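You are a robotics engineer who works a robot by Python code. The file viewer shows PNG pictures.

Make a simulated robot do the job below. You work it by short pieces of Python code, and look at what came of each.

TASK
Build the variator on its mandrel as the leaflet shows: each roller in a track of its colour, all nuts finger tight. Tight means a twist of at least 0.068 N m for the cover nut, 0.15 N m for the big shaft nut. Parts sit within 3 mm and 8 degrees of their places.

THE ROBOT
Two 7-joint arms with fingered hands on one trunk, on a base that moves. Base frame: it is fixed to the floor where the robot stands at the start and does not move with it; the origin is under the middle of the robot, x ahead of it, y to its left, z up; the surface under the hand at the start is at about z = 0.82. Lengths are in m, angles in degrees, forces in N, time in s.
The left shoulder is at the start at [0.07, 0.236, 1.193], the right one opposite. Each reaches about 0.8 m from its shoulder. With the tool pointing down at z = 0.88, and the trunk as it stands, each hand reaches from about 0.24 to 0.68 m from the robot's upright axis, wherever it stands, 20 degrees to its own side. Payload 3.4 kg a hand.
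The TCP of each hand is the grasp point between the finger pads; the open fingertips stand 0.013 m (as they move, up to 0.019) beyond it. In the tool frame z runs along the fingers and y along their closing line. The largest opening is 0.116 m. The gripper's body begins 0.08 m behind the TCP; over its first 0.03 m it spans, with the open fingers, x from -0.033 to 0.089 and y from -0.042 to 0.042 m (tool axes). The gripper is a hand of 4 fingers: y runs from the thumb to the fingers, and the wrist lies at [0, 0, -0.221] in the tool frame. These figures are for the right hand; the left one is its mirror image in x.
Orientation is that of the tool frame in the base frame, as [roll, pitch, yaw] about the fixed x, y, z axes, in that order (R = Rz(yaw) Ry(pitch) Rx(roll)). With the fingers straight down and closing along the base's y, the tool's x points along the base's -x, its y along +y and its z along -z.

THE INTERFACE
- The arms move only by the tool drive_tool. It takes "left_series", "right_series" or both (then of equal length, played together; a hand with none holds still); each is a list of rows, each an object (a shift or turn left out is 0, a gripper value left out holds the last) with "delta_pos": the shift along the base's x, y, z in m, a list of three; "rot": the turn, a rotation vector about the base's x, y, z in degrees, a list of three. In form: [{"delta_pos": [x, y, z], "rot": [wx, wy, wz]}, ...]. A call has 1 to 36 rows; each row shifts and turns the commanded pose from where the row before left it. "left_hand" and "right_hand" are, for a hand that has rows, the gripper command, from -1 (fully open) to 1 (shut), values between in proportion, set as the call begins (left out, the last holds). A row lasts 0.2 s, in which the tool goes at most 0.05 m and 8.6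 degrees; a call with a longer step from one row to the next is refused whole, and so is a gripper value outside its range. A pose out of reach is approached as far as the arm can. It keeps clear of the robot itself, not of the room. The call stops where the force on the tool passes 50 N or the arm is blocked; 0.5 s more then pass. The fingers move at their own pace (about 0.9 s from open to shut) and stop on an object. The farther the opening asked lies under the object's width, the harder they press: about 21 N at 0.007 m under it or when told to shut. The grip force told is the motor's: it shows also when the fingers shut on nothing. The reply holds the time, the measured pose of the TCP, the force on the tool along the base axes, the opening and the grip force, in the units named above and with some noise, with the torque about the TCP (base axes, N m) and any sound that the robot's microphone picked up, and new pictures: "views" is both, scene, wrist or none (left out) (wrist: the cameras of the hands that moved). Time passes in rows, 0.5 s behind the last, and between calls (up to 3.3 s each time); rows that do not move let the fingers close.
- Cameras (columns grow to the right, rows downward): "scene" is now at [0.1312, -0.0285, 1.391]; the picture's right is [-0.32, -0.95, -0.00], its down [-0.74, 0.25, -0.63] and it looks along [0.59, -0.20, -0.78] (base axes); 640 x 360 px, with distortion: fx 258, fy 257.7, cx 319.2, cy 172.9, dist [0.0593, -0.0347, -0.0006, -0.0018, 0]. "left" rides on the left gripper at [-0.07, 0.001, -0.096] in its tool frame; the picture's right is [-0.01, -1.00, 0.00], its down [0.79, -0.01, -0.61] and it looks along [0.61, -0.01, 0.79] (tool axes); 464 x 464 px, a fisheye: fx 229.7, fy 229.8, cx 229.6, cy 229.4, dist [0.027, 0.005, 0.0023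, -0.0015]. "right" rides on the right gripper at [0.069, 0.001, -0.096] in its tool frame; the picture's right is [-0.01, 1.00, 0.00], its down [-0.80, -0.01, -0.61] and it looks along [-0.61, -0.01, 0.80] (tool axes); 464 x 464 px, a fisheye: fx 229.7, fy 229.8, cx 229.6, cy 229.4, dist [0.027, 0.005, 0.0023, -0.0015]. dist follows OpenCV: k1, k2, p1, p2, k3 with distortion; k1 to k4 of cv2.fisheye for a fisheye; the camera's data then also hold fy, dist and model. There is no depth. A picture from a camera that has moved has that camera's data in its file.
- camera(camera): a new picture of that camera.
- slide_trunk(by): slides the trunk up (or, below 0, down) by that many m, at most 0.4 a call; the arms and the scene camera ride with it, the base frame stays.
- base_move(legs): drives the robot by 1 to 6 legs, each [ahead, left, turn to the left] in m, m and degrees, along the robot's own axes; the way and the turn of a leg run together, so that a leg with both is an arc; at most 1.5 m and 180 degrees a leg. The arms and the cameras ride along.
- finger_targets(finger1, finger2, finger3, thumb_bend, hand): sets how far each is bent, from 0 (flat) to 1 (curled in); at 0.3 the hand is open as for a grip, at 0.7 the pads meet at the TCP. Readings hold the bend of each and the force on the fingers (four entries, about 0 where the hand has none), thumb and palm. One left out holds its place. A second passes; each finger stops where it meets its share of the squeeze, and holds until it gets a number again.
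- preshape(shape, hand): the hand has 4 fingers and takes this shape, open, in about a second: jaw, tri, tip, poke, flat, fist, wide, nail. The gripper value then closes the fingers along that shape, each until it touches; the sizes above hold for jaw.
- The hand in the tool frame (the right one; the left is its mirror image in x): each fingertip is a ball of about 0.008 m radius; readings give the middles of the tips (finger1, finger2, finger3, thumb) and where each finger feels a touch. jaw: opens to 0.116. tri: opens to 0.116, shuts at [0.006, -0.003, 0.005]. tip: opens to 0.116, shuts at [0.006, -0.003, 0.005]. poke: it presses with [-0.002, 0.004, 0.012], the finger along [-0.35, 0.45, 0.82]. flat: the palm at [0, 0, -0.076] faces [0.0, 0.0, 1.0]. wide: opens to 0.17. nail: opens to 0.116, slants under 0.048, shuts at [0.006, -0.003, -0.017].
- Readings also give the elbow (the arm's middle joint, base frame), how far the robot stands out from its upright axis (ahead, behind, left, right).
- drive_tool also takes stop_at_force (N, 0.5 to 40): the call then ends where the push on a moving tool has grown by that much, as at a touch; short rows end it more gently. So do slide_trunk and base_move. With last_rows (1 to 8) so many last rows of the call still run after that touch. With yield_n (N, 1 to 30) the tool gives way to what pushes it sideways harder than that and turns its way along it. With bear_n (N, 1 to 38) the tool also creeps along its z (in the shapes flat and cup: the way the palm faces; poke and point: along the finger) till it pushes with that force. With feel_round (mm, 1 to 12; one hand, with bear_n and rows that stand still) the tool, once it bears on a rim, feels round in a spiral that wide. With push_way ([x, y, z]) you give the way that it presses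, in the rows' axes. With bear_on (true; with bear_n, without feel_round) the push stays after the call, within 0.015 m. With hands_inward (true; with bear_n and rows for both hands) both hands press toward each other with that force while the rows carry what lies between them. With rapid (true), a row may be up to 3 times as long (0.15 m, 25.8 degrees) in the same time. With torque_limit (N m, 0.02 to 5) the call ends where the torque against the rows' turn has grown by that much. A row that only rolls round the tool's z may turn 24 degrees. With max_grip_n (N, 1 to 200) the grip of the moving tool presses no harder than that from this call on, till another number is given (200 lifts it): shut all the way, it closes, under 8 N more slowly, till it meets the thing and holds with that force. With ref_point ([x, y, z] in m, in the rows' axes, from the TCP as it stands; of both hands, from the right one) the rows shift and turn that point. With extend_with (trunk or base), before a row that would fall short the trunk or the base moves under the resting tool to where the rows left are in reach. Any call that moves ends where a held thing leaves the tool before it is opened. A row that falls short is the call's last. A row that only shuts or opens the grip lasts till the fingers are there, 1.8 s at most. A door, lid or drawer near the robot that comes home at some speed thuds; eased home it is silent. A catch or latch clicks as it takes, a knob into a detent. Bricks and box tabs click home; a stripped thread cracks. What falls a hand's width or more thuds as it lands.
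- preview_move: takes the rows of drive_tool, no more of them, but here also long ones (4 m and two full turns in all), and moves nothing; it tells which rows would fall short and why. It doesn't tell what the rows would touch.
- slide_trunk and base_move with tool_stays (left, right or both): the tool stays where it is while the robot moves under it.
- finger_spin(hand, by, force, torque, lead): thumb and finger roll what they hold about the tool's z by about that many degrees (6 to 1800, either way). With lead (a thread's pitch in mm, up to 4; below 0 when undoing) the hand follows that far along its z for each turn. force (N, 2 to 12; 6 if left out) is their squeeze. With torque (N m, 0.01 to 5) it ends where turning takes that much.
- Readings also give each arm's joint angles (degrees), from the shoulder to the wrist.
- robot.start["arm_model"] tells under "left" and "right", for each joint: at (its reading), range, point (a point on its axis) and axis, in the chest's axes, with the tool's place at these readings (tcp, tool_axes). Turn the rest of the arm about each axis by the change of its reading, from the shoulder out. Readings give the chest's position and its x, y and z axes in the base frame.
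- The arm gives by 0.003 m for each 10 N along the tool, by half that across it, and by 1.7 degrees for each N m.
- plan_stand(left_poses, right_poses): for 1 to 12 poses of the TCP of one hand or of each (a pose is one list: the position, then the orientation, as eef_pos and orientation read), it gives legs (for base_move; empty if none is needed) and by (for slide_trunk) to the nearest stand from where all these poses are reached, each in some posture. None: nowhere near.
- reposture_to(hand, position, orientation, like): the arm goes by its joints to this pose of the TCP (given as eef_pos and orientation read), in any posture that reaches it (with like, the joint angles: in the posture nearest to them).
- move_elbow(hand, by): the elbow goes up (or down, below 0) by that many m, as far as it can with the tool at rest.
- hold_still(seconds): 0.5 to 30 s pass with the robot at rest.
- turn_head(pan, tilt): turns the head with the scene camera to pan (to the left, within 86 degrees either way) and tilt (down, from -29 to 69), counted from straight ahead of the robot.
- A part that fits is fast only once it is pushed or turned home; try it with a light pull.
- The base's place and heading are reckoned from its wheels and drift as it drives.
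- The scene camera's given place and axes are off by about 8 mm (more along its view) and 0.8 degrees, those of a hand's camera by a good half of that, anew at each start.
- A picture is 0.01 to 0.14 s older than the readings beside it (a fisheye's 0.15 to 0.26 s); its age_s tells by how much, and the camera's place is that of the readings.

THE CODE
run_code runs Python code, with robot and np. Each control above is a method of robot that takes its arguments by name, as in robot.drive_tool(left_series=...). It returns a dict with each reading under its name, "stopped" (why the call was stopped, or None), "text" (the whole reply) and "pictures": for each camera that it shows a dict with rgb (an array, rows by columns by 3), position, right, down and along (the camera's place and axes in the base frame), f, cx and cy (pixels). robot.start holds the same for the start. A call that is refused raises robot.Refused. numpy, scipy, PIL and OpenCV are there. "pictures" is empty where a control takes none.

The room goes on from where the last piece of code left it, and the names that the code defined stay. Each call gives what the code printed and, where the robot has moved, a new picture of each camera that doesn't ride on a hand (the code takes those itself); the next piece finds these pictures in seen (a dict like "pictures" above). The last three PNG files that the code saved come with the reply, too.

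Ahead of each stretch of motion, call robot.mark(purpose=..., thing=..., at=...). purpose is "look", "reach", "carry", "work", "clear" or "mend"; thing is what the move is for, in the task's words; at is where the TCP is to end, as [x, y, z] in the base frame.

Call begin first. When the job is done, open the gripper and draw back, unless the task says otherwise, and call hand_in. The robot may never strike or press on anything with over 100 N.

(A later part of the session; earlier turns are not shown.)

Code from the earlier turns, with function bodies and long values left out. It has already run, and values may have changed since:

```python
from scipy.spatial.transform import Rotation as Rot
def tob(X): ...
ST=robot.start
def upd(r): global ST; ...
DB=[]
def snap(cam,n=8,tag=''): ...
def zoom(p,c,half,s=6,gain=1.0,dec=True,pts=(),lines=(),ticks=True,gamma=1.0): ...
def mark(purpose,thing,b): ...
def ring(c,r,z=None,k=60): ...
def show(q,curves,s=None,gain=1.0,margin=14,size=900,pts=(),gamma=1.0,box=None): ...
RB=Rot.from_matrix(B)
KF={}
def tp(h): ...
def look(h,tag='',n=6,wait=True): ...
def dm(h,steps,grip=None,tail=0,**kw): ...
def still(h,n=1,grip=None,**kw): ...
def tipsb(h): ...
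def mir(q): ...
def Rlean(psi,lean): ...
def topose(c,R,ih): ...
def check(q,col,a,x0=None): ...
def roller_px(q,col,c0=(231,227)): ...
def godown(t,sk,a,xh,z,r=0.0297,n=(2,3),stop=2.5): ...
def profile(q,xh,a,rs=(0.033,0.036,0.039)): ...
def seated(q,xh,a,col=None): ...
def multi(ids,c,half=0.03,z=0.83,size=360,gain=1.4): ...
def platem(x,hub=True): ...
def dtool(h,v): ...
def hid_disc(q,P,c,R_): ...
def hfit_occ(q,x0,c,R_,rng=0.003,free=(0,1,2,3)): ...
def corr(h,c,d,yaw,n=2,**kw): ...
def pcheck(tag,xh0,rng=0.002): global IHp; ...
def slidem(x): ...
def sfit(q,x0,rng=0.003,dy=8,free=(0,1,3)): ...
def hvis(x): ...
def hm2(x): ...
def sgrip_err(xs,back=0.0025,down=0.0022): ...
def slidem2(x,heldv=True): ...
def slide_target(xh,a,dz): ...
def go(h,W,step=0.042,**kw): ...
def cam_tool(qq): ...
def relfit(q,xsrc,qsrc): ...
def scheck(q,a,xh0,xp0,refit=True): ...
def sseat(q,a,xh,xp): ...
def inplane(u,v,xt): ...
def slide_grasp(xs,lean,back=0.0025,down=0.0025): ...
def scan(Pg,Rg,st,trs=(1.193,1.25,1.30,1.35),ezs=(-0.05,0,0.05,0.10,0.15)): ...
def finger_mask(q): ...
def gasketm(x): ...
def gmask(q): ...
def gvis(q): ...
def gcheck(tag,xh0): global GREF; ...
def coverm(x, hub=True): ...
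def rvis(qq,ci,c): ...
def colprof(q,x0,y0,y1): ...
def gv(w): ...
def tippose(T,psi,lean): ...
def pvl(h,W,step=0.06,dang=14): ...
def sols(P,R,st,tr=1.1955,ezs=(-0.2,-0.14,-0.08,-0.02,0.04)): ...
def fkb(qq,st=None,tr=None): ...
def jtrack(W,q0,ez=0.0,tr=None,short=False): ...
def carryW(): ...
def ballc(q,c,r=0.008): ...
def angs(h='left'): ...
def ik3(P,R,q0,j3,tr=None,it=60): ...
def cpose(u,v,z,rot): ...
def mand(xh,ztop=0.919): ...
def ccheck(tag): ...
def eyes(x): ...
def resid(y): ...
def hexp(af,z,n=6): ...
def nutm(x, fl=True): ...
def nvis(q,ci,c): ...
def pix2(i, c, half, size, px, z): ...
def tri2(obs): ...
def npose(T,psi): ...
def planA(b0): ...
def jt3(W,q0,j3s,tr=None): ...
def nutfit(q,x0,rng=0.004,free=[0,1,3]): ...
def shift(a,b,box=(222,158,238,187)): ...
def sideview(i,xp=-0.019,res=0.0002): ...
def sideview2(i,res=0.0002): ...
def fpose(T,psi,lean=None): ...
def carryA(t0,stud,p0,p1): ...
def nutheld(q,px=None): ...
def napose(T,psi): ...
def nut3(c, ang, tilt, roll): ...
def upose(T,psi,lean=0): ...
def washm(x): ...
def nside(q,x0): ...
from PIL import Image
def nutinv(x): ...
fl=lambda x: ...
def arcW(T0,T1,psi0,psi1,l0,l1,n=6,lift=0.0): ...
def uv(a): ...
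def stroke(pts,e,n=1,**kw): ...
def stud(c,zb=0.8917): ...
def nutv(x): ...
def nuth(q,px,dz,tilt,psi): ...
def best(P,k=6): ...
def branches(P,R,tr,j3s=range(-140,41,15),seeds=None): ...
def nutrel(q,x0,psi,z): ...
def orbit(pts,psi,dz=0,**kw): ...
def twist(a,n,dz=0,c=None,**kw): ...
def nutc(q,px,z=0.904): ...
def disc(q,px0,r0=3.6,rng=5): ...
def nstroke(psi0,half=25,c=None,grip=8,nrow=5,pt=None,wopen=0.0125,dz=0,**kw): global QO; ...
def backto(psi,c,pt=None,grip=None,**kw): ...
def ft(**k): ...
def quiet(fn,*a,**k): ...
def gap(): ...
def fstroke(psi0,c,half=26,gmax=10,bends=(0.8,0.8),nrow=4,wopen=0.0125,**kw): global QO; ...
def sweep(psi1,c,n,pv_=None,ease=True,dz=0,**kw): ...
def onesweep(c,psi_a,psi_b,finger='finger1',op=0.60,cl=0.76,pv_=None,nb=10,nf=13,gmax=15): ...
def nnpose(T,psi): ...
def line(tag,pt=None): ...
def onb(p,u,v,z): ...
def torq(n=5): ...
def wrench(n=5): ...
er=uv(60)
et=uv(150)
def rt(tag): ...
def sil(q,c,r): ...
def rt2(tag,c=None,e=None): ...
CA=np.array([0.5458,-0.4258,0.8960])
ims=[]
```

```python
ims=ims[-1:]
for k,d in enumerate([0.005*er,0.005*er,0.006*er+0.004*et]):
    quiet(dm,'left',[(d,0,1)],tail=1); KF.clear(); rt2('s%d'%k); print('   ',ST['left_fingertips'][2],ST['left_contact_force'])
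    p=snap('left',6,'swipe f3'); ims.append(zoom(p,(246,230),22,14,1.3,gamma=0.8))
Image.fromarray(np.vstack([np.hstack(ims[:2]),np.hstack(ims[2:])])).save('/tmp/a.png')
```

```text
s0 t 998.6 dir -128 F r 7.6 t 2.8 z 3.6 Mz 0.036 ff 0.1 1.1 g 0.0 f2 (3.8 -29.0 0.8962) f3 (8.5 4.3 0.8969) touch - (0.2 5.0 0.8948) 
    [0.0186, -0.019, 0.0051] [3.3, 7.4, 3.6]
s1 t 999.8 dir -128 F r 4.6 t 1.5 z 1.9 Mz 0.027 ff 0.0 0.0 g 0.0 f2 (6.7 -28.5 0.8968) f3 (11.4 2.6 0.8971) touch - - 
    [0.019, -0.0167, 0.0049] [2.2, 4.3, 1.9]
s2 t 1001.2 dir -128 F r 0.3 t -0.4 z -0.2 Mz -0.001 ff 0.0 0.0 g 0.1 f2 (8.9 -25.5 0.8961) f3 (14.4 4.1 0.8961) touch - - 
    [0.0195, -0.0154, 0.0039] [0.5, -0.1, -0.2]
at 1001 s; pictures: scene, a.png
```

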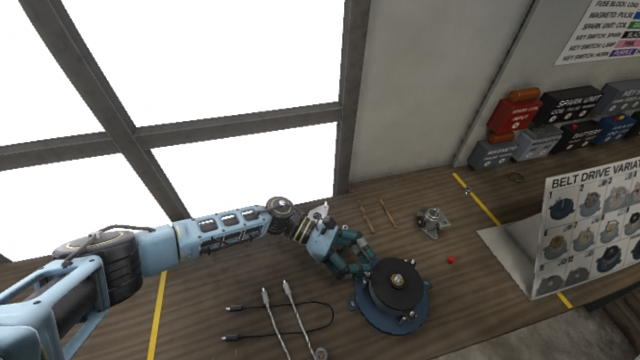

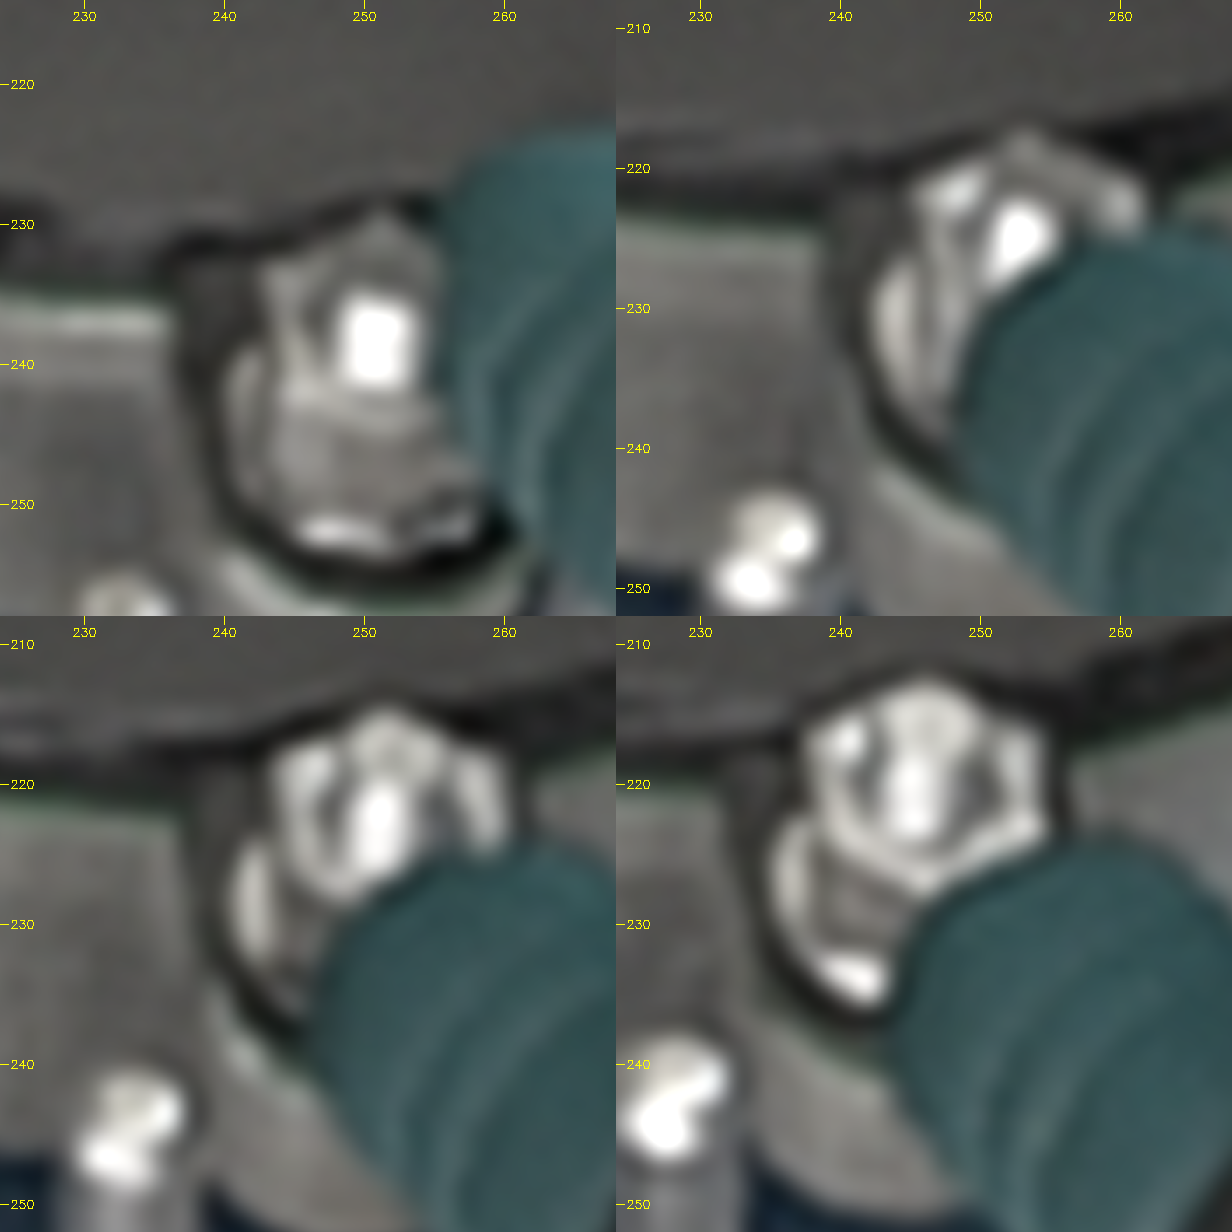

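```python
FN=np.array([0.019,0,-0.009]); 
def fnpose(T,psi,lean=-68): R=Rlean(psi,lean); return topose(T,R,FN),R
TA=np.r_[CA[:2],0.8965]
W=[fnpose(TA,a) for a in (-110,-130,-150,-170)]
for j3 in (-78,-100): jt3(W,ST['left_joint angles'],[j3,j3]); print()
ps=seen['scene']; s=snap('scene',4); Image.fromarray(zoom(s,(335,250),(70,55),6,1.3)).save('/tmp/a.png')
```

```text
[40, 38, -78, 95, -59, 25, 190] m -18 e 0.000 tcp [ 0.541 -0.44   0.911] wrist [ 0.611 -0.247  0.994] elb [0.56 0.04 1.09]
[46, 29, -78, 78, -50, 51, 175] m -3 e 0.000 tcp [ 0.536 -0.438  0.911] wrist [ 0.668 -0.28   0.994] elb [ 0.57 -0.01  1.1 ]
[52, 15, -78, 55, -50, 77, 164] m 8 e 0.000 tcp [ 0.532 -0.434  0.911] wrist [ 0.71  -0.331  0.994] elb [ 0.57 -0.08  1.11]
[60, -13, -78, 7, -58, 106, 142] m 5 e 0.011 tcp [ 0.531 -0.428  0.911] wrist [ 0.726 -0.386  0.999] elb [ 0.54 -0.18  1.13]

[57, 38, -100, 95, -22, 17, 164] m 8 e 0.000 tcp [ 0.541 -0.44   0.911] wrist [ 0.611 -0.247  0.994] elb [0.59 0.02 1.14]
[61, 30, -100, 78, -26, 44, 163] m 9 e 0.000 tcp [ 0.536 -0.438  0.911] wrist [ 0.668 -0.28   0.994] elb [ 0.6  -0.02  1.14]
[63, 15, -100, 55, -28, 71, 156] m 16 e 0.000 tcp [ 0.532 -0.434  0.911] wrist [ 0.71  -0.331  0.994] elb [ 0.59 -0.09  1.14]
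[61, -13, -100, 7, -36, 105, 141] m 5 e 0.011 tcp [ 0.531 -0.428  0.911] wrist [ 0.726 -0.386  0.999] elb [ 0.55 -0.19  1.14]
at 1001 s; pictures: a.png
```

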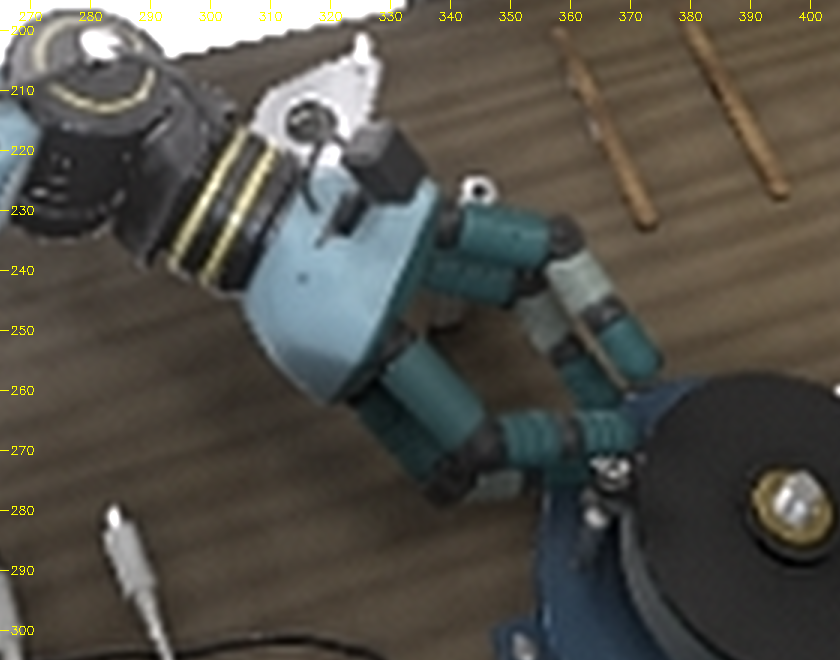

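```python
mark('reach','cover nut',fnpose(TA,-130)[0])
upd(robot.move_elbow(hand='left',by=0.045)); print(ST['left_joint angles']); KF.clear()
quiet(go,'left',[fpose(TA+0.012*uv(50)+[0,0,0.004],-130,-68)],step=0.012)
upd(robot.preshape(shape='nail',hand='left')); KF.clear(); print(ST['left_contact_force'],ST['left_joint angles'])
quiet(still,'left',4,gv(0.016),max_grip_n=5); KF.clear()
quiet(go,'left',[fnpose(TA+0.004*uv(50)+[0,0,0.001],-130)],step=0.01); KF.clear()
p=look('left','nail laid at A',8); rt2('at'); print(ST['left_joint angles'],ST['left_fingertips'])
x=nutfit(p,np.r_[CA[:2],0.8978,-43,0,0],0.003); tb=tipsb('left'); b,R=tp('left'); print('nail pt',b+(RB*R).apply(FN))
Image.fromarray(show(p,nutm(x,False),gain=1.3,margin=34,pts=[tb[1],tb[2],b+(RB*R).apply(FN)])).save('/tmp/a.png')
```

```text
[60.4, 32.4, -100.8, 75.8, -14.9, 49.0, 152.7]
[-0.2, 0.0, 0.2] [66.3, 33.2, -105.4, 81.4, -19.4, 44.7, 158.7]
at t 1008.6 dir -130 F r -0.5 t -0.1 z -0.1 Mz -0.028 ff 0.1 0.0 g 0.0 f2 (9.6 -15.8 0.8990) f3 (14.2 15.6 0.8987) touch - - 
[64.9, 30.2, -105.6, 80.4, -19.5, 42.3, 158.6] [[-0.0189, 0.0164, -0.0181], [0.0188, 0.0156, -0.0176], [0.0188, -0.0161, -0.0167], [-0.019, -0.0163, -0.0173]]
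fit [0.5461, -0.4244, 0.8978, -27.4962, 0.0, 0.0] n 51 med px 0.42 sd [0.16, 0.15, 4.75]
nail pt [ 0.5473 -0.4214  0.8956]
at 1009 s; pictures: scene, a.png
```

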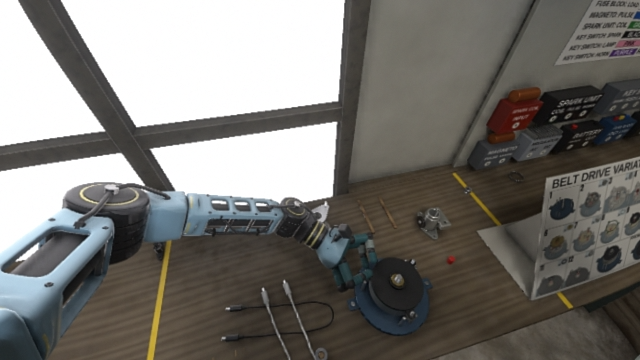

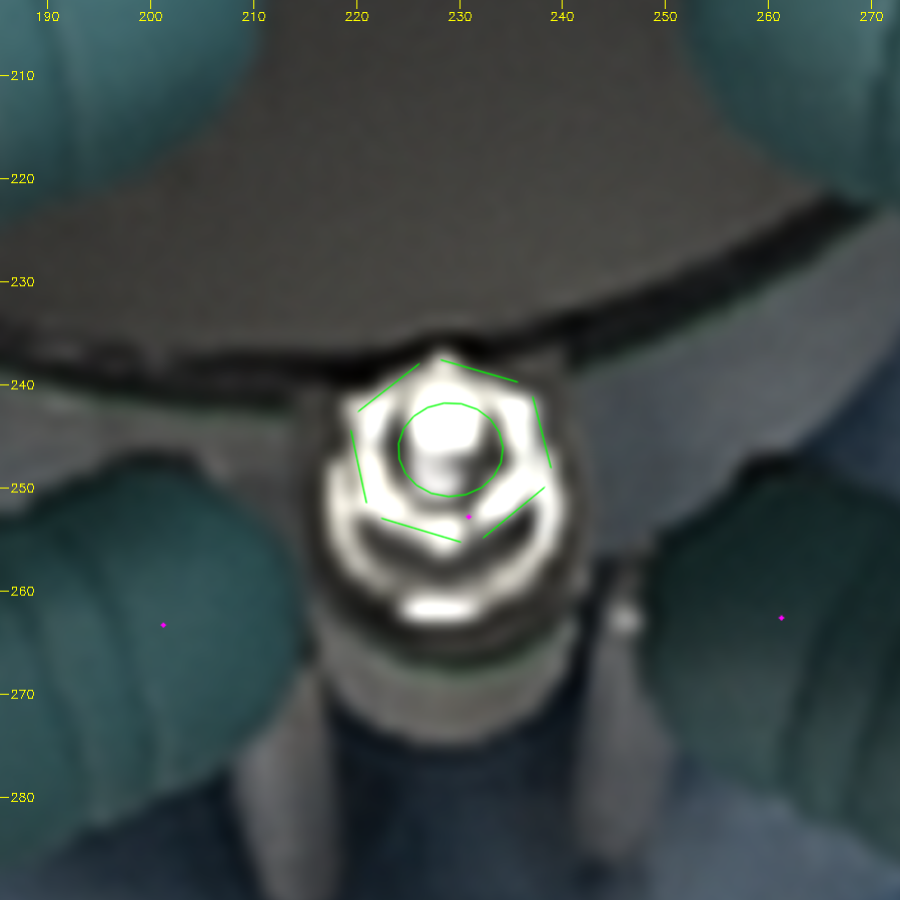

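```python
CA=np.array([0.5461,-0.4247,0.8965])
quiet(dm,'left',[(-0.0048*uv(50)-0.0014*uv(140)+[0,0,0.0009],0,2)],tail=1); KF.clear(); rt2('in')
p=snap('left',4,'nail laid in'); ims=[zoom(p,(231,254),24,12,1.1,gamma=0.8)]
mark('work','cover nut',tp('left')[0])
quiet(still,'left',3,1.0,max_grip_n=5); KF.clear(); rt2('shut')
p=snap('left',4,'nail laid shut'); ims.append(zoom(p,(231,254),24,12,1.1,gamma=0.8))
Image.fromarray(np.hstack(ims)).save('/tmp/a.png')
```

```text
in t 1009.3 dir -130 F r 0.5 t -0.5 z -0.3 Mz 0.018 ff 0.0 0.0 g 0.1 f2 (3.4 -17.8 0.9012) f3 (8.1 13.5 0.9008) touch - - 
shut t 1010.7 dir -130 F r 2.1 t 0.5 z 1.1 Mz 0.019 ff 0.1 0.0 g 4.8 f2 (7.3 -8.5 0.9012) f3 (8.7 5.5 0.9007) touch - -
at 1011 s; pictures: scene, a.png
```

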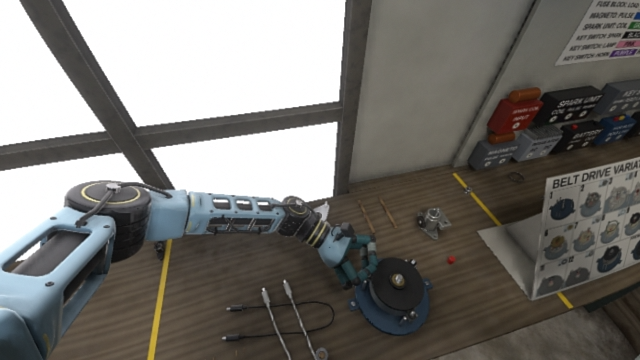

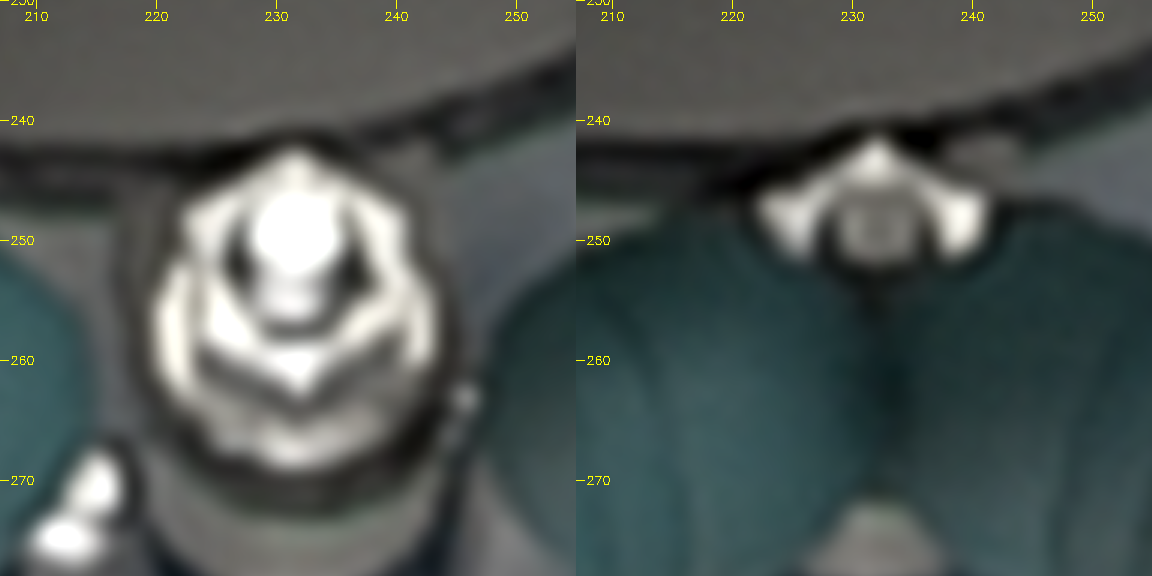

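```python
quiet(still,'left',3,1.0,max_grip_n=14); KF.clear(); rt2('shut'); print(ST['left_fingertips'],ST['left_width'],ST['left_finger forces'])
p=snap('left',4,'nail laid shut'); ims.append(zoom(p,(231,254),24,12,1.1,gamma=0.8))
Image.fromarray(np.hstack(ims[1:])).save('/tmp/a.png')
```

```text
shut t 1011.6 dir -130 F r 3.7 t 0.2 z 5.5 Mz 0.001 ff 0.0 2.7 g 4.9 f2 (6.4 -8.9 0.9025) f3 (8.2 5.3 0.9031) touch - (0.9 3.5 0.8998) 
[[-0.0194, 0.0078, -0.0168], [0.0194, 0.0063, -0.018], [0.0186, -0.008, -0.0176], [-0.0189, -0.0066, -0.0171]] 0.0001 [0.1, 0.0, 2.7, 0.0, 0.1, 0.0]
at 1012 s; pictures: scene, a.png
```

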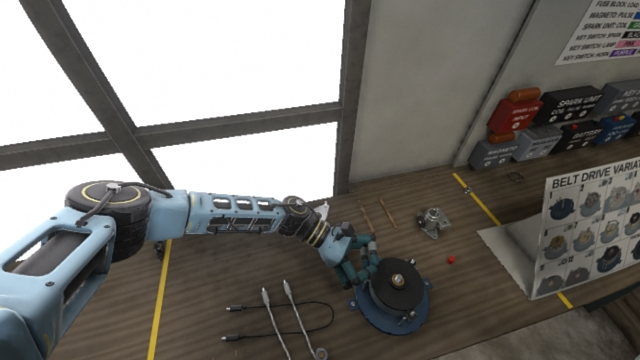

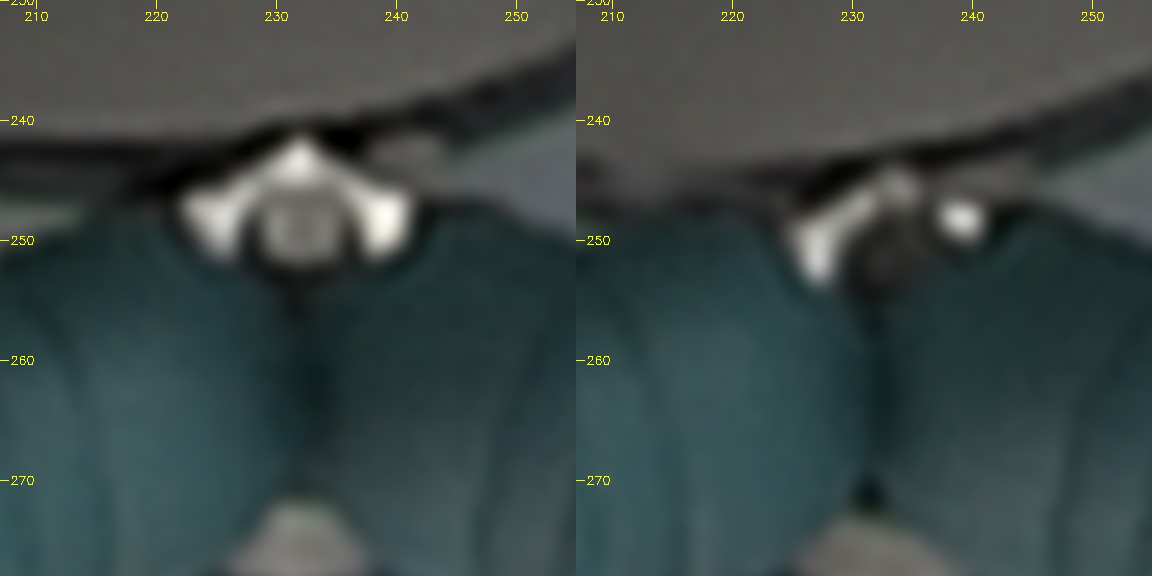

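```python
keys={}
for d in DB:
    for k in d.get('st',{}): keys.setdefault(k,[]).append(d['id'])
for k,v in keys.items():
    if len(v)<200: print(k,len(v),v[-12:])
known=('t:','left_','right_','trunk travel','robot x','stands out','chest','head pan','left joints allow','right joints allow')
for d in DB[280:]:
    for l in d.get('st',{}).get('text','').split('\n'):
        if l and not l.startswith(known) and 'stops so far: 1' not in l and 'stops so far: 0' not in l: print(d['id'],d['st']['t'],l[:200])
```

```text
left joints allow a turn about the tool's z of 145 [393, 394, 395, 396, 397, 398, 399, 400, 401, 403, 404, 405]
right joints allow a turn about the tool's z of 3 [14, 15, 16]
stopped in row 4 (left hand) 2 [26, 72]
stopped in row 2 (left hand) 2 [78, 368]
stopped in row 7 (left hand) 2 [222, 327]
fingers rolled 1 [308]
strokes 1 [308]
308 762.3 fingers rolled: 5.0
308 762.3 strokes: 1
308 762.3 stopped: the grip shut on nothing
327 808.6 stopped in row 7 (left hand): the held thing left the tool; the commanded pose is now the measured one
368 937.3 stopped in row 2 (left hand): the held thing left the tool; the commanded pose is now the measured one
at 1012 s; pictures: none, as the robot has not moved
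```

```python
LOG=[]
def upd(r):
    global ST
    ST=r; LOG.append({k:v for k,v in r.items() if k!='pictures'})
    for l in r['text'].split('\n'):
        if l and not l.startswith(('t:','left_','right_','trunk travel','robot x','stands out','chest','head pan','left joints allow','right joints allow','stops so far')): sys.__stdout__.write(''); NOTE.append((r.get('t'),l))
    return r
import sys; NOTE=[]
SH=np.array([0.5128,-0.4814,0.9135])
mark('look','shaft',fpose(SH,-130,-68)[0])
quiet(dm,'left',[(0.02*uv(50)+[0,0,0.016],0,2)],gv(0.03),max_grip_n=4)
upd(robot.preshape(shape='tip',hand='left')); KF.clear()
quiet(go,'left',[fpose(SH+0.012*uv(50)+[0,0,0.002],-130,-68)],step=0.02,grip=gv(0.02)); KF.clear()
p=look('left','at shaft',6); rt2('at',SH,50); tb=tipsb('left')
Image.fromarray(show(p,[ring(np.r_[SH[:2],0.9207],0.006,k=24),ring(np.r_[SH[:2],0.904],0.006,k=24)],gain=1.2,margin=34,pts=[tb[1],tb[2]])).save('/tmp/a.png'); print(NOTE)
```

```text
at t 1015.5 dir -130 F r 0.1 t -0.0 z 0.0 Mz 0.010 ff 0.1 0.0 g 0.1 f2 (13.4 -16.6 0.9165) f3 (13.5 16.8 0.9155) touch - - 
[]
at 1015 s; pictures: scene, a.png
```

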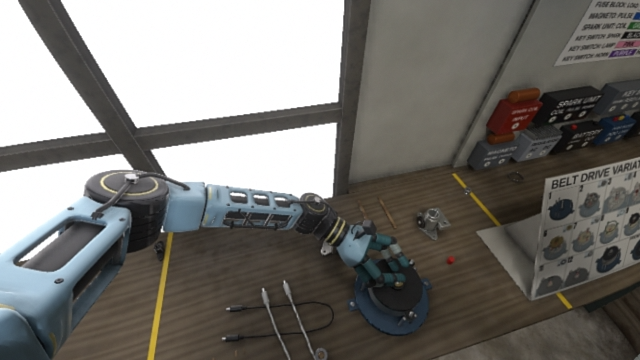

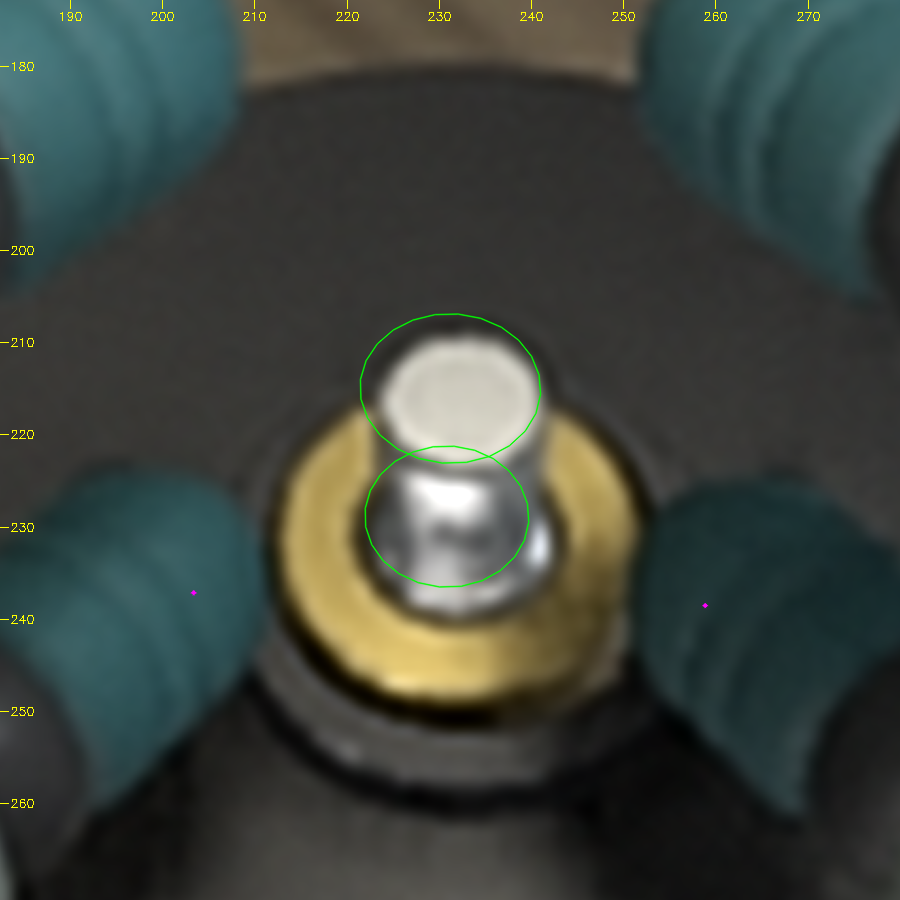

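```python
SH=np.array([0.5130,-0.4804,0.9135])
quiet(dm,'left',[(-0.0125*uv(50)+0.0004*uv(140)-[0,0,0.002],0,2)],tail=1); KF.clear(); rt2('in',SH,50)
quiet(still,'left',3,1.0,max_grip_n=4); KF.clear(); rt2('shut',SH,50); print(ST['left_fingertips'],ST['left_width'],ST['left_touch'] if 'left_touch' in ST else None)
p=snap('left',6,'shaft pinch'); Image.fromarray(zoom(p,(231,236),30,12,1.2,gamma=0.8)).save('/tmp/a.png'); print(NOTE)
```

```text
in t 1016.4 dir -130 F r 0.6 t 0.1 z -0.3 Mz 0.000 ff 0.0 0.0 g 0.1 f2 (-1.7 -19.2 0.9132) f3 (-0.9 17.1 0.9145) touch - - 
shut t 1017.8 dir -130 F r 0.0 t 0.3 z -0.1 Mz 0.019 ff 4.2 4.7 g 4.2 f2 (-2.2 -12.1 0.9125) f3 (-1.3 11.1 0.9127) touch (-0.8 -6.2 0.9134) (-1.4 5.3 0.9132) 
[[-0.0193, 0.0058, 0.0043], [0.0193, 0.0112, 0.0055], [0.0195, -0.012, 0.0047], [-0.0191, -0.007, 0.0037]] 0.0032 [None, [0.019, 0.0053, 0.0039], [0.019, -0.0062, 0.0046], None]
[]
at 1018 s; pictures: scene, a.png
```

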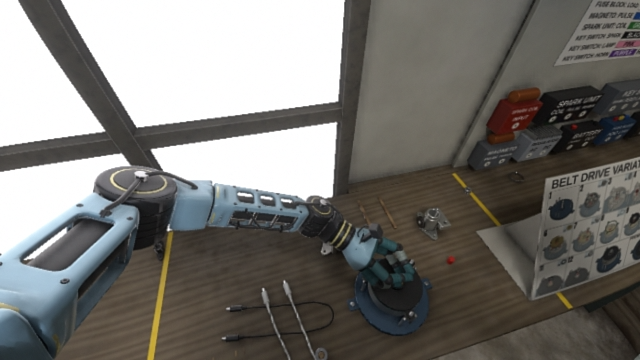

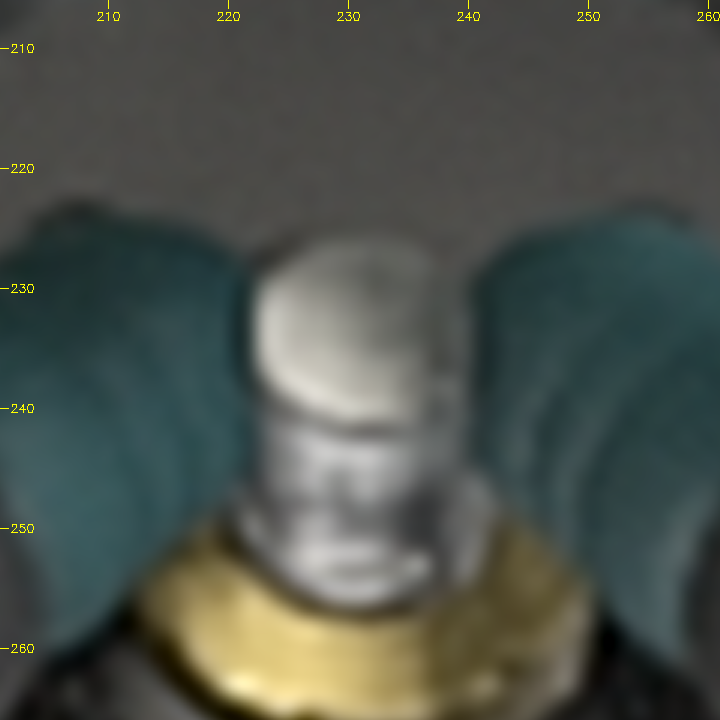

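```python
CA=np.array([0.5461,-0.4250,0.8930]); mark('reach','cover nut',fpose(CA,-128,-74)[0])
quiet(still,'left',1,gv(0.015),max_grip_n=4); b,R=tp('left')
W=[(b+0.014*uv(50)+[0,0,0.002],R),fpose(CA+0.004*er+[0,0,0.020],-128,-74),fpose(CA+0.003*er+[0,0,0.004],-128,-74),fpose(CA-0.001*er,-128,-74)]
quiet(go,'left',W,step=0.018); KF.clear(); p=look('left','laid at A',8); rt2('at'); print(ST['left_joint angles'])
x=nutfit(p,np.r_[CA[:2],0.8978,-43,0,0],0.002); tb=tipsb('left')
Image.fromarray(show(p,nutm(x,False),gain=1.3,margin=24,pts=[tb[1],tb[2]])).save('/tmp/a.png'); print(NOTE)
Image.fromarray(np.hstack([zoom(DB[i],(231,238),24,10,1.3) for i in (295,296,297)])).save('/tmp/b.png')
```

```text
at t 1021.2 dir -128 F r 0.3 t 0.0 z 0.1 Mz 0.010 ff 0.1 0.1 g 0.1 f2 (-4.2 -15.0 0.8938) f3 (-0.2 16.1 0.8939) touch - - 
[62.3, 31.4, -105.4, 77.8, -10.2, 45.9, 149.2]
fit [0.545, -0.4249, 0.8978, -34.2892, 0.0, 0.0] n 54 med px 0.54 sd [0.17, 0.16, 4.46]
[]
at 1021 s; pictures: scene, a.png, b.png
```

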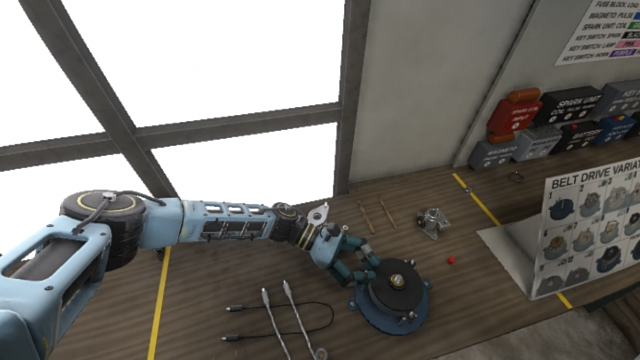

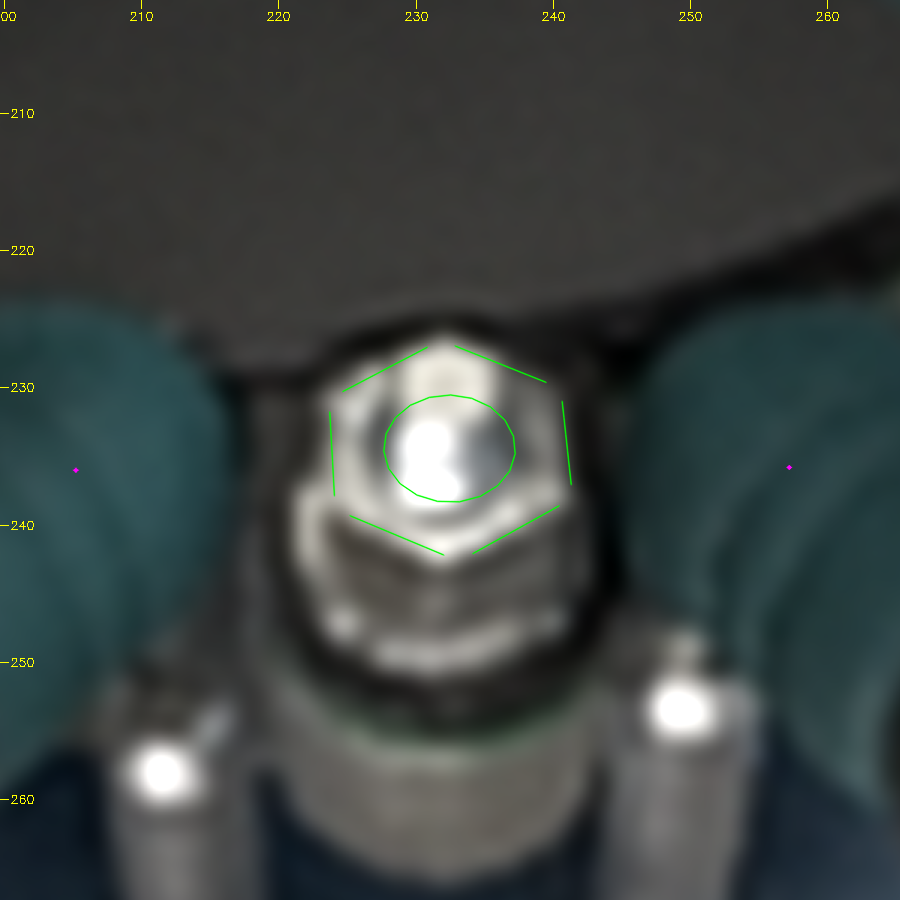

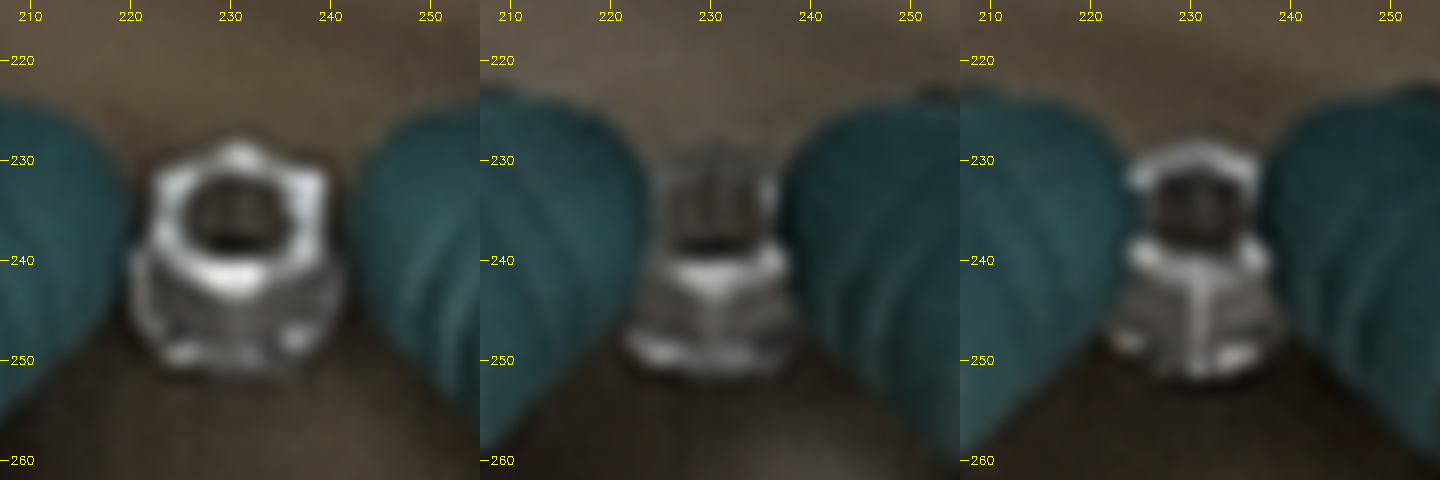

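```python
ims=[]; lat=uv(142)
for k,d in enumerate([0.0035,0.002,0.002]):
    quiet(dm,'left',[(-d*lat,0,1)],tail=2); KF.clear(); rt2('t%d'%k); print('    ',ST['left_fingertips'][2])
    p=snap('left',4,'probe f3 low'); ims.append(zoom(p,(240,238),22,10,1.3,gamma=0.8))
Image.fromarray(np.hstack(ims)).save('/tmp/a.png'); print(NOTE)
```

```text
t0 t 1022.0 dir -128 F r 0.3 t 0.8 z 0.3 Mz -0.011 ff 0.0 0.1 g 0.1 f2 (-4.2 -16.3 0.8932) f3 (-0.2 14.9 0.8934) touch - - 
     [0.0187, -0.0159, 0.0058]
t1 t 1022.9 dir -128 F r 2.0 t 1.3 z 3.2 Mz -0.064 ff 0.0 0.1 g 0.1 f2 (-3.3 -19.4 0.8937) f3 (0.6 11.8 0.8939) touch - - 
     [0.0187, -0.0159, 0.0058]
t2 t 1024.0 dir -128 F r 3.9 t 2.0 z 5.2 Mz 0.012 ff 0.0 0.0 g 0.0 f2 (-3.0 -21.4 0.8943) f3 (2.7 10.7 0.8943) touch - - 
     [0.0193, -0.0171, 0.0044]
[]
at 1024 s; pictures: scene, a.png
```

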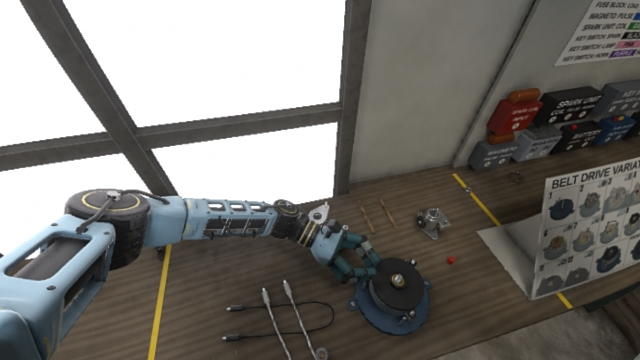

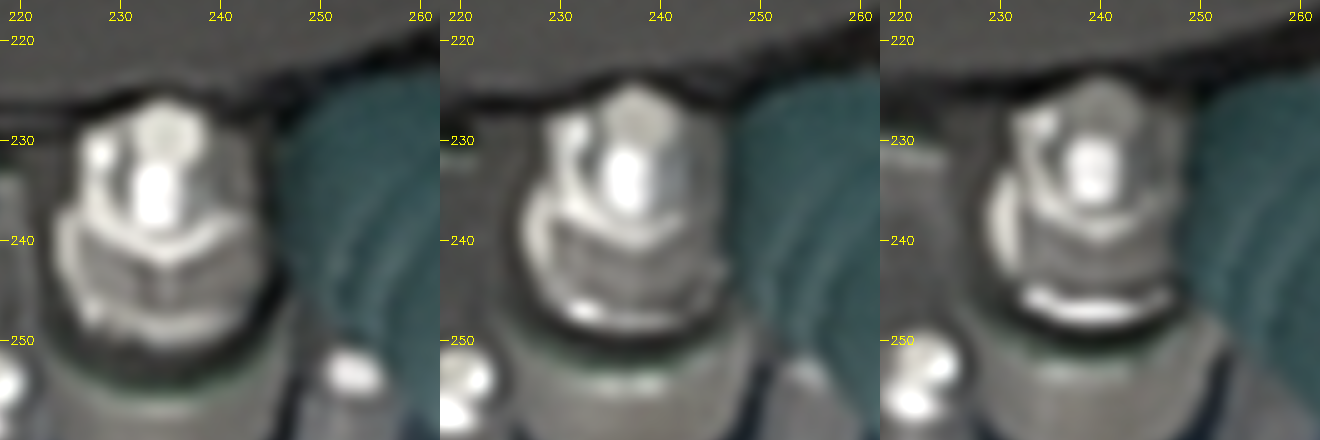

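```python
ims=[]
for k,d in enumerate([0.004,0.004]):
    quiet(dm,'left',[(-d*lat-0.0015*er-[0,0,0.0005],0,1)],tail=2); KF.clear(); rt2('u%d'%k); print('    ',ST['left_fingertips'][2],ST['left_finger forces'],ST['left_moment'])
    p=snap('left',4,'probe f3 low'); ims.append(zoom(p,(248,238),26,12,1.3,gamma=0.8))
Image.fromarray(np.hstack(ims)).save('/tmp/a.png'); print(NOTE)
```

```text
u0 t 1028.4 dir -128 F r 5.7 t 4.0 z 8.6 Mz -0.001 ff 0.1 0.1 g 0.0 f2 (-4.6 -25.5 0.8941) f3 (1.0 8.6 0.8946) touch - - 
     [0.0188, -0.019, 0.0047] [0.0, 0.1, 0.1, 0.0, 0.0, 0.1] [0.25, -0.02, -0.05]
u1 t 1030.2 dir -128 F r 2.6 t 3.9 z 4.8 Mz 0.059 ff 0.1 2.5 g 0.0 f2 (-9.1 -29.0 0.8940) f3 (-4.0 6.3 0.8941) touch - (-2.1 5.4 0.8951) 
     [0.0188, -0.0202, 0.0053] [0.0, 0.1, 2.5, 0.1, 0.0, 0.0] [0.14, -0.08, 0.05]
[]
at 1030 s; pictures: scene, a.png
```

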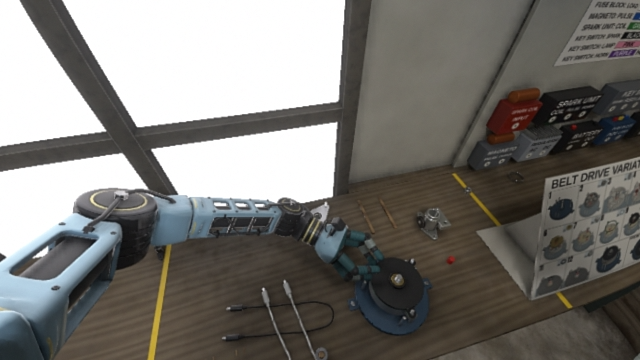

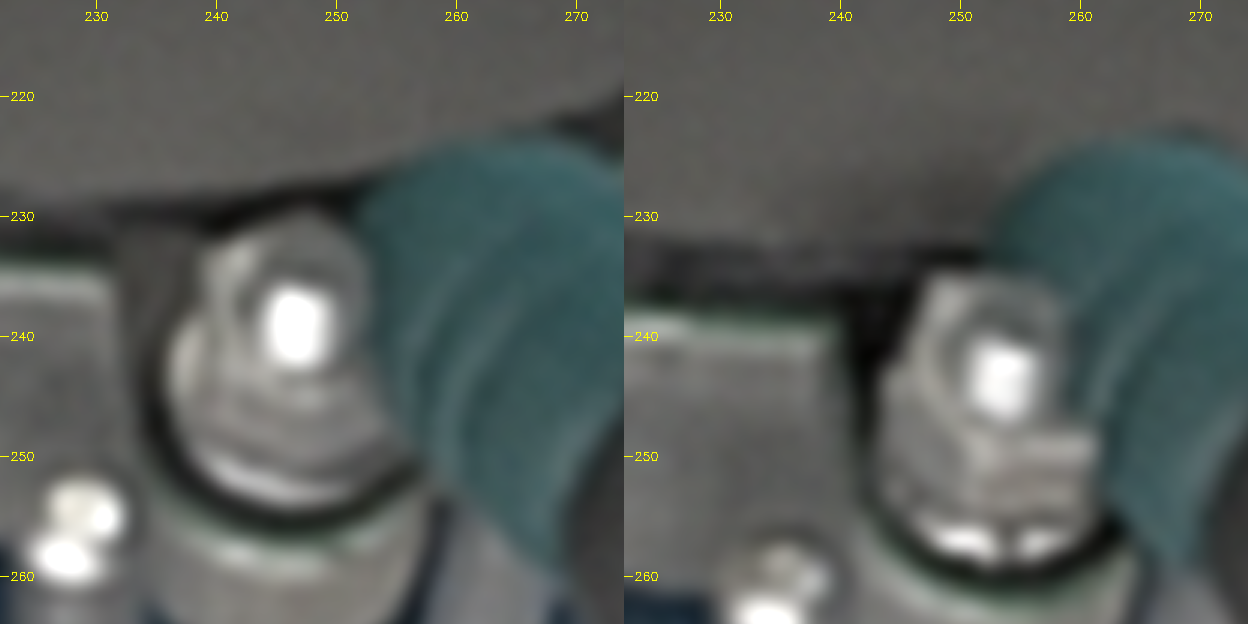

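```python
mark('clear','cover nut',tp('left')[0]+[0,0,0.015])
quiet(dm,'left',[(0.008*lat+0.001*er+[0,0,0.001],0,1),(0.0065*lat+0.004*er+[0,0,0.012],0,2)]); KF.clear()
p=look('left','A after drag',10); rt2('up'); x=nutfit(p,np.r_[CA[:2],0.8978,-8,0,0],0.003)
Image.fromarray(zoom(p,(232,232),26,16,1.3,gamma=0.8)).save('/tmp/a.png')
# where do the lines of force of the last touches pass?
for s in LOG[-12:]:
    if 'left_mean force' not in s: continue
    F=np.array(s['left_mean force']); 
    if np.linalg.norm(F)<3: continue
    R=Rot.from_euler('xyz',s['left_orientation'],degrees=True); Ft=R.inv().apply(F); Mt=R.inv().apply(s['left_moment']); c=np.array(s['left_fingertips'][2]); Mc=Mt-np.cross(c,Ft)
    print(s['t'],'F tool',np.round(Ft,1),'offset of the line from f3 (mm)',np.round(np.cross(Ft,Mc)/(Ft@Ft)*1e3,1))
```

```text
up t 1031.9 dir -128 F r 0.0 t 0.2 z 0.1 Mz 0.020 ff 0.0 0.1 g 0.1 f2 (-2.6 -16.3 0.9059) f3 (3.4 14.7 0.9058) touch - - 
fit [0.5461, -0.4259, 0.8978, 21.6943, 0.0, 0.0] n 50 med px 0.30 sd [0.2, 0.19, 5.66]
1022.9 F tool [-2.5 -1.5 -2.6] offset of the line from f3 (mm) [ 8.6 -5.  -5.4]
1024.0 F tool [-4.  -2.4 -5. ] offset of the line from f3 (mm) [ 0.9  5.6 -3.5]
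1028.4 F tool [-6.8 -4.6 -7.4] offset of the line from f3 (mm) [ 1.9  7.  -6.1]
1030.2 F tool [-4.  -4.2 -3.4] offset of the line from f3 (mm) [ -0.3  17.2 -20.8]
at 1032 s; pictures: scene, a.png
```

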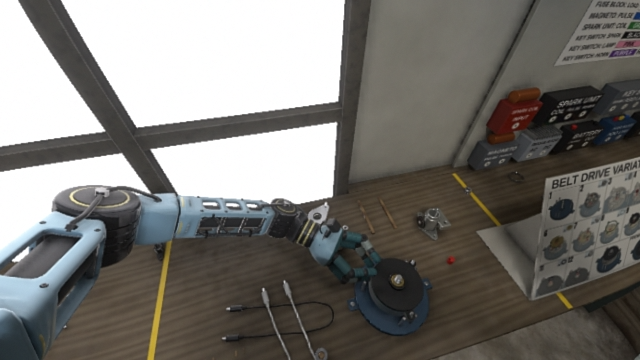

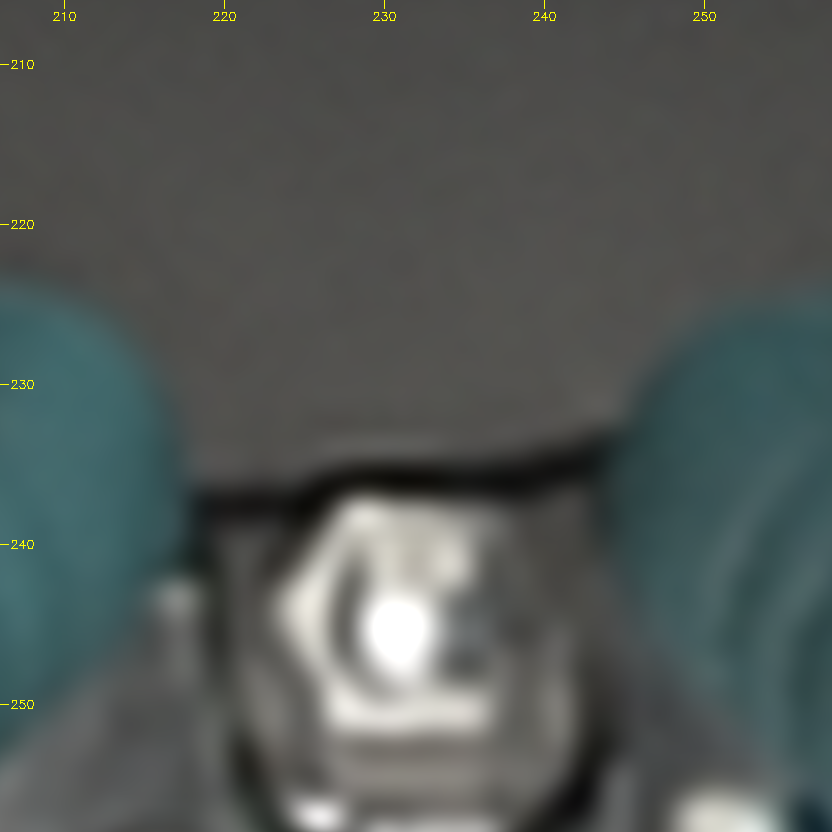

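```python
mark('look','cover',tp('left')[0]-0.024*uv(52))
quiet(dm,'left',[(-0.024*uv(52)+[0,0,0.0005],0,2)],gv(0.03)); KF.clear(); rt2('over')
for k in range(4):
    quiet(dm,'left',[([0,0,-0.0022],0,1)],tail=2); KF.clear(); rt2('d%d'%k)
    if tob(ST['left_mean force'])[2]>4.5: break
print(ST['left_fingertips'],ST.get('left_touch'),NOTE)
```

```text
over t 1032.9 dir -128 F r -0.0 t -0.6 z -0.3 Mz 0.014 ff 0.0 0.0 g 0.0 f2 (-27.6 -20.7 0.9068) f3 (-19.8 24.2 0.9061) touch - - 
d0 t 1033.6 dir -128 F r 0.0 t -0.0 z -0.1 Mz -0.009 ff 0.0 0.1 g 0.1 f2 (-26.9 -20.6 0.9050) f3 (-19.2 24.2 0.9042) touch - - 
d1 t 1034.3 dir -128 F r -0.1 t 0.3 z -0.1 Mz -0.027 ff 0.1 0.0 g 0.1 f2 (-26.4 -19.5 0.9037) f3 (-18.7 25.3 0.9030) touch - - 
d2 t 1035.0 dir -128 F r 0.3 t 0.0 z 1.7 Mz -0.052 ff 0.0 0.3 g 0.1 f2 (-25.5 -19.5 0.9016) f3 (-16.9 26.0 0.9010) touch - (-23.8 28.8 0.8951) 
d3 t 1035.7 dir -128 F r 2.6 t -0.1 z 7.2 Mz -0.052 ff 0.4 0.5 g 0.0 f2 (-24.6 -21.4 0.9010) f3 (-16.0 24.2 0.9004) touch (-31.2 -22.8 0.8946) (-23.9 27.3 0.8946) 
[[-0.0189, 0.0232, 0.0051], [0.0187, 0.0229, 0.0056], [0.0197, -0.0234, 0.0036], [-0.0182, -0.0231, 0.0047]] [None, [0.0231, 0.0252, 0.0135], [0.023, -0.0254, 0.0132], None] []
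at 1036 s; pictures: scene
```

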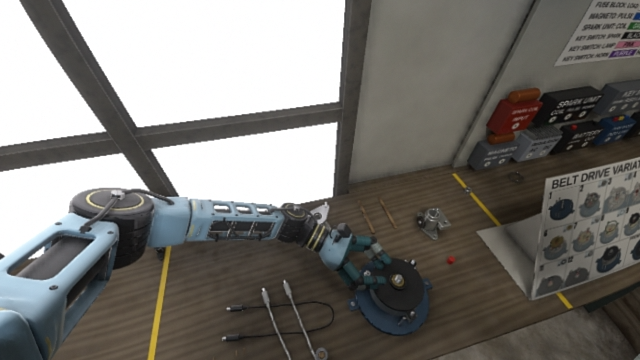

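```python
quiet(dm,'left',[(0.004*uv(52),0,1)]); KF.clear(); rt2('drag')
for k in range(3):
    upd(robot.hold_still(seconds=0.5)); KF.clear(); rt2('hold'); print('      now',np.round([tob(ST['left_contact_force'])@v for v in (er,et,[0,0,1])],1))
```

```text
drag t 1036.6 dir -128 F r 4.0 t 0.0 z 8.5 Mz 0.008 ff 0.0 0.0 g 0.1 f2 (-22.0 -19.9 0.9014) f3 (-13.4 25.6 0.9008) touch - - 
hold t 1037.1 dir -128 F r 2.5 t -0.0 z 6.4 Mz -0.007 ff 0.1 0.0 g 0.1 f2 (-21.9 -19.9 0.9015) f3 (-13.3 25.6 0.9009) touch - - 
      now [ 3.7 -0.1  8.3]
hold t 1037.6 dir -128 F r 2.5 t -0.2 z 6.0 Mz -0.033 ff 0.3 0.4 g 0.1 f2 (-21.8 -19.8 0.9015) f3 (-13.2 25.7 0.9009) touch - (-21.5 28.8 0.8952) 
      now [2.2 0.1 7.1]
hold t 1038.1 dir -128 F r 2.3 t -0.1 z 6.6 Mz 0.006 ff 0.0 0.0 g 0.1 f2 (-21.8 -19.9 0.9016) f3 (-13.2 25.6 0.9009) touch - - 
      now [2.2 0.6 6. ]
at 1038 s; pictures: scene
```

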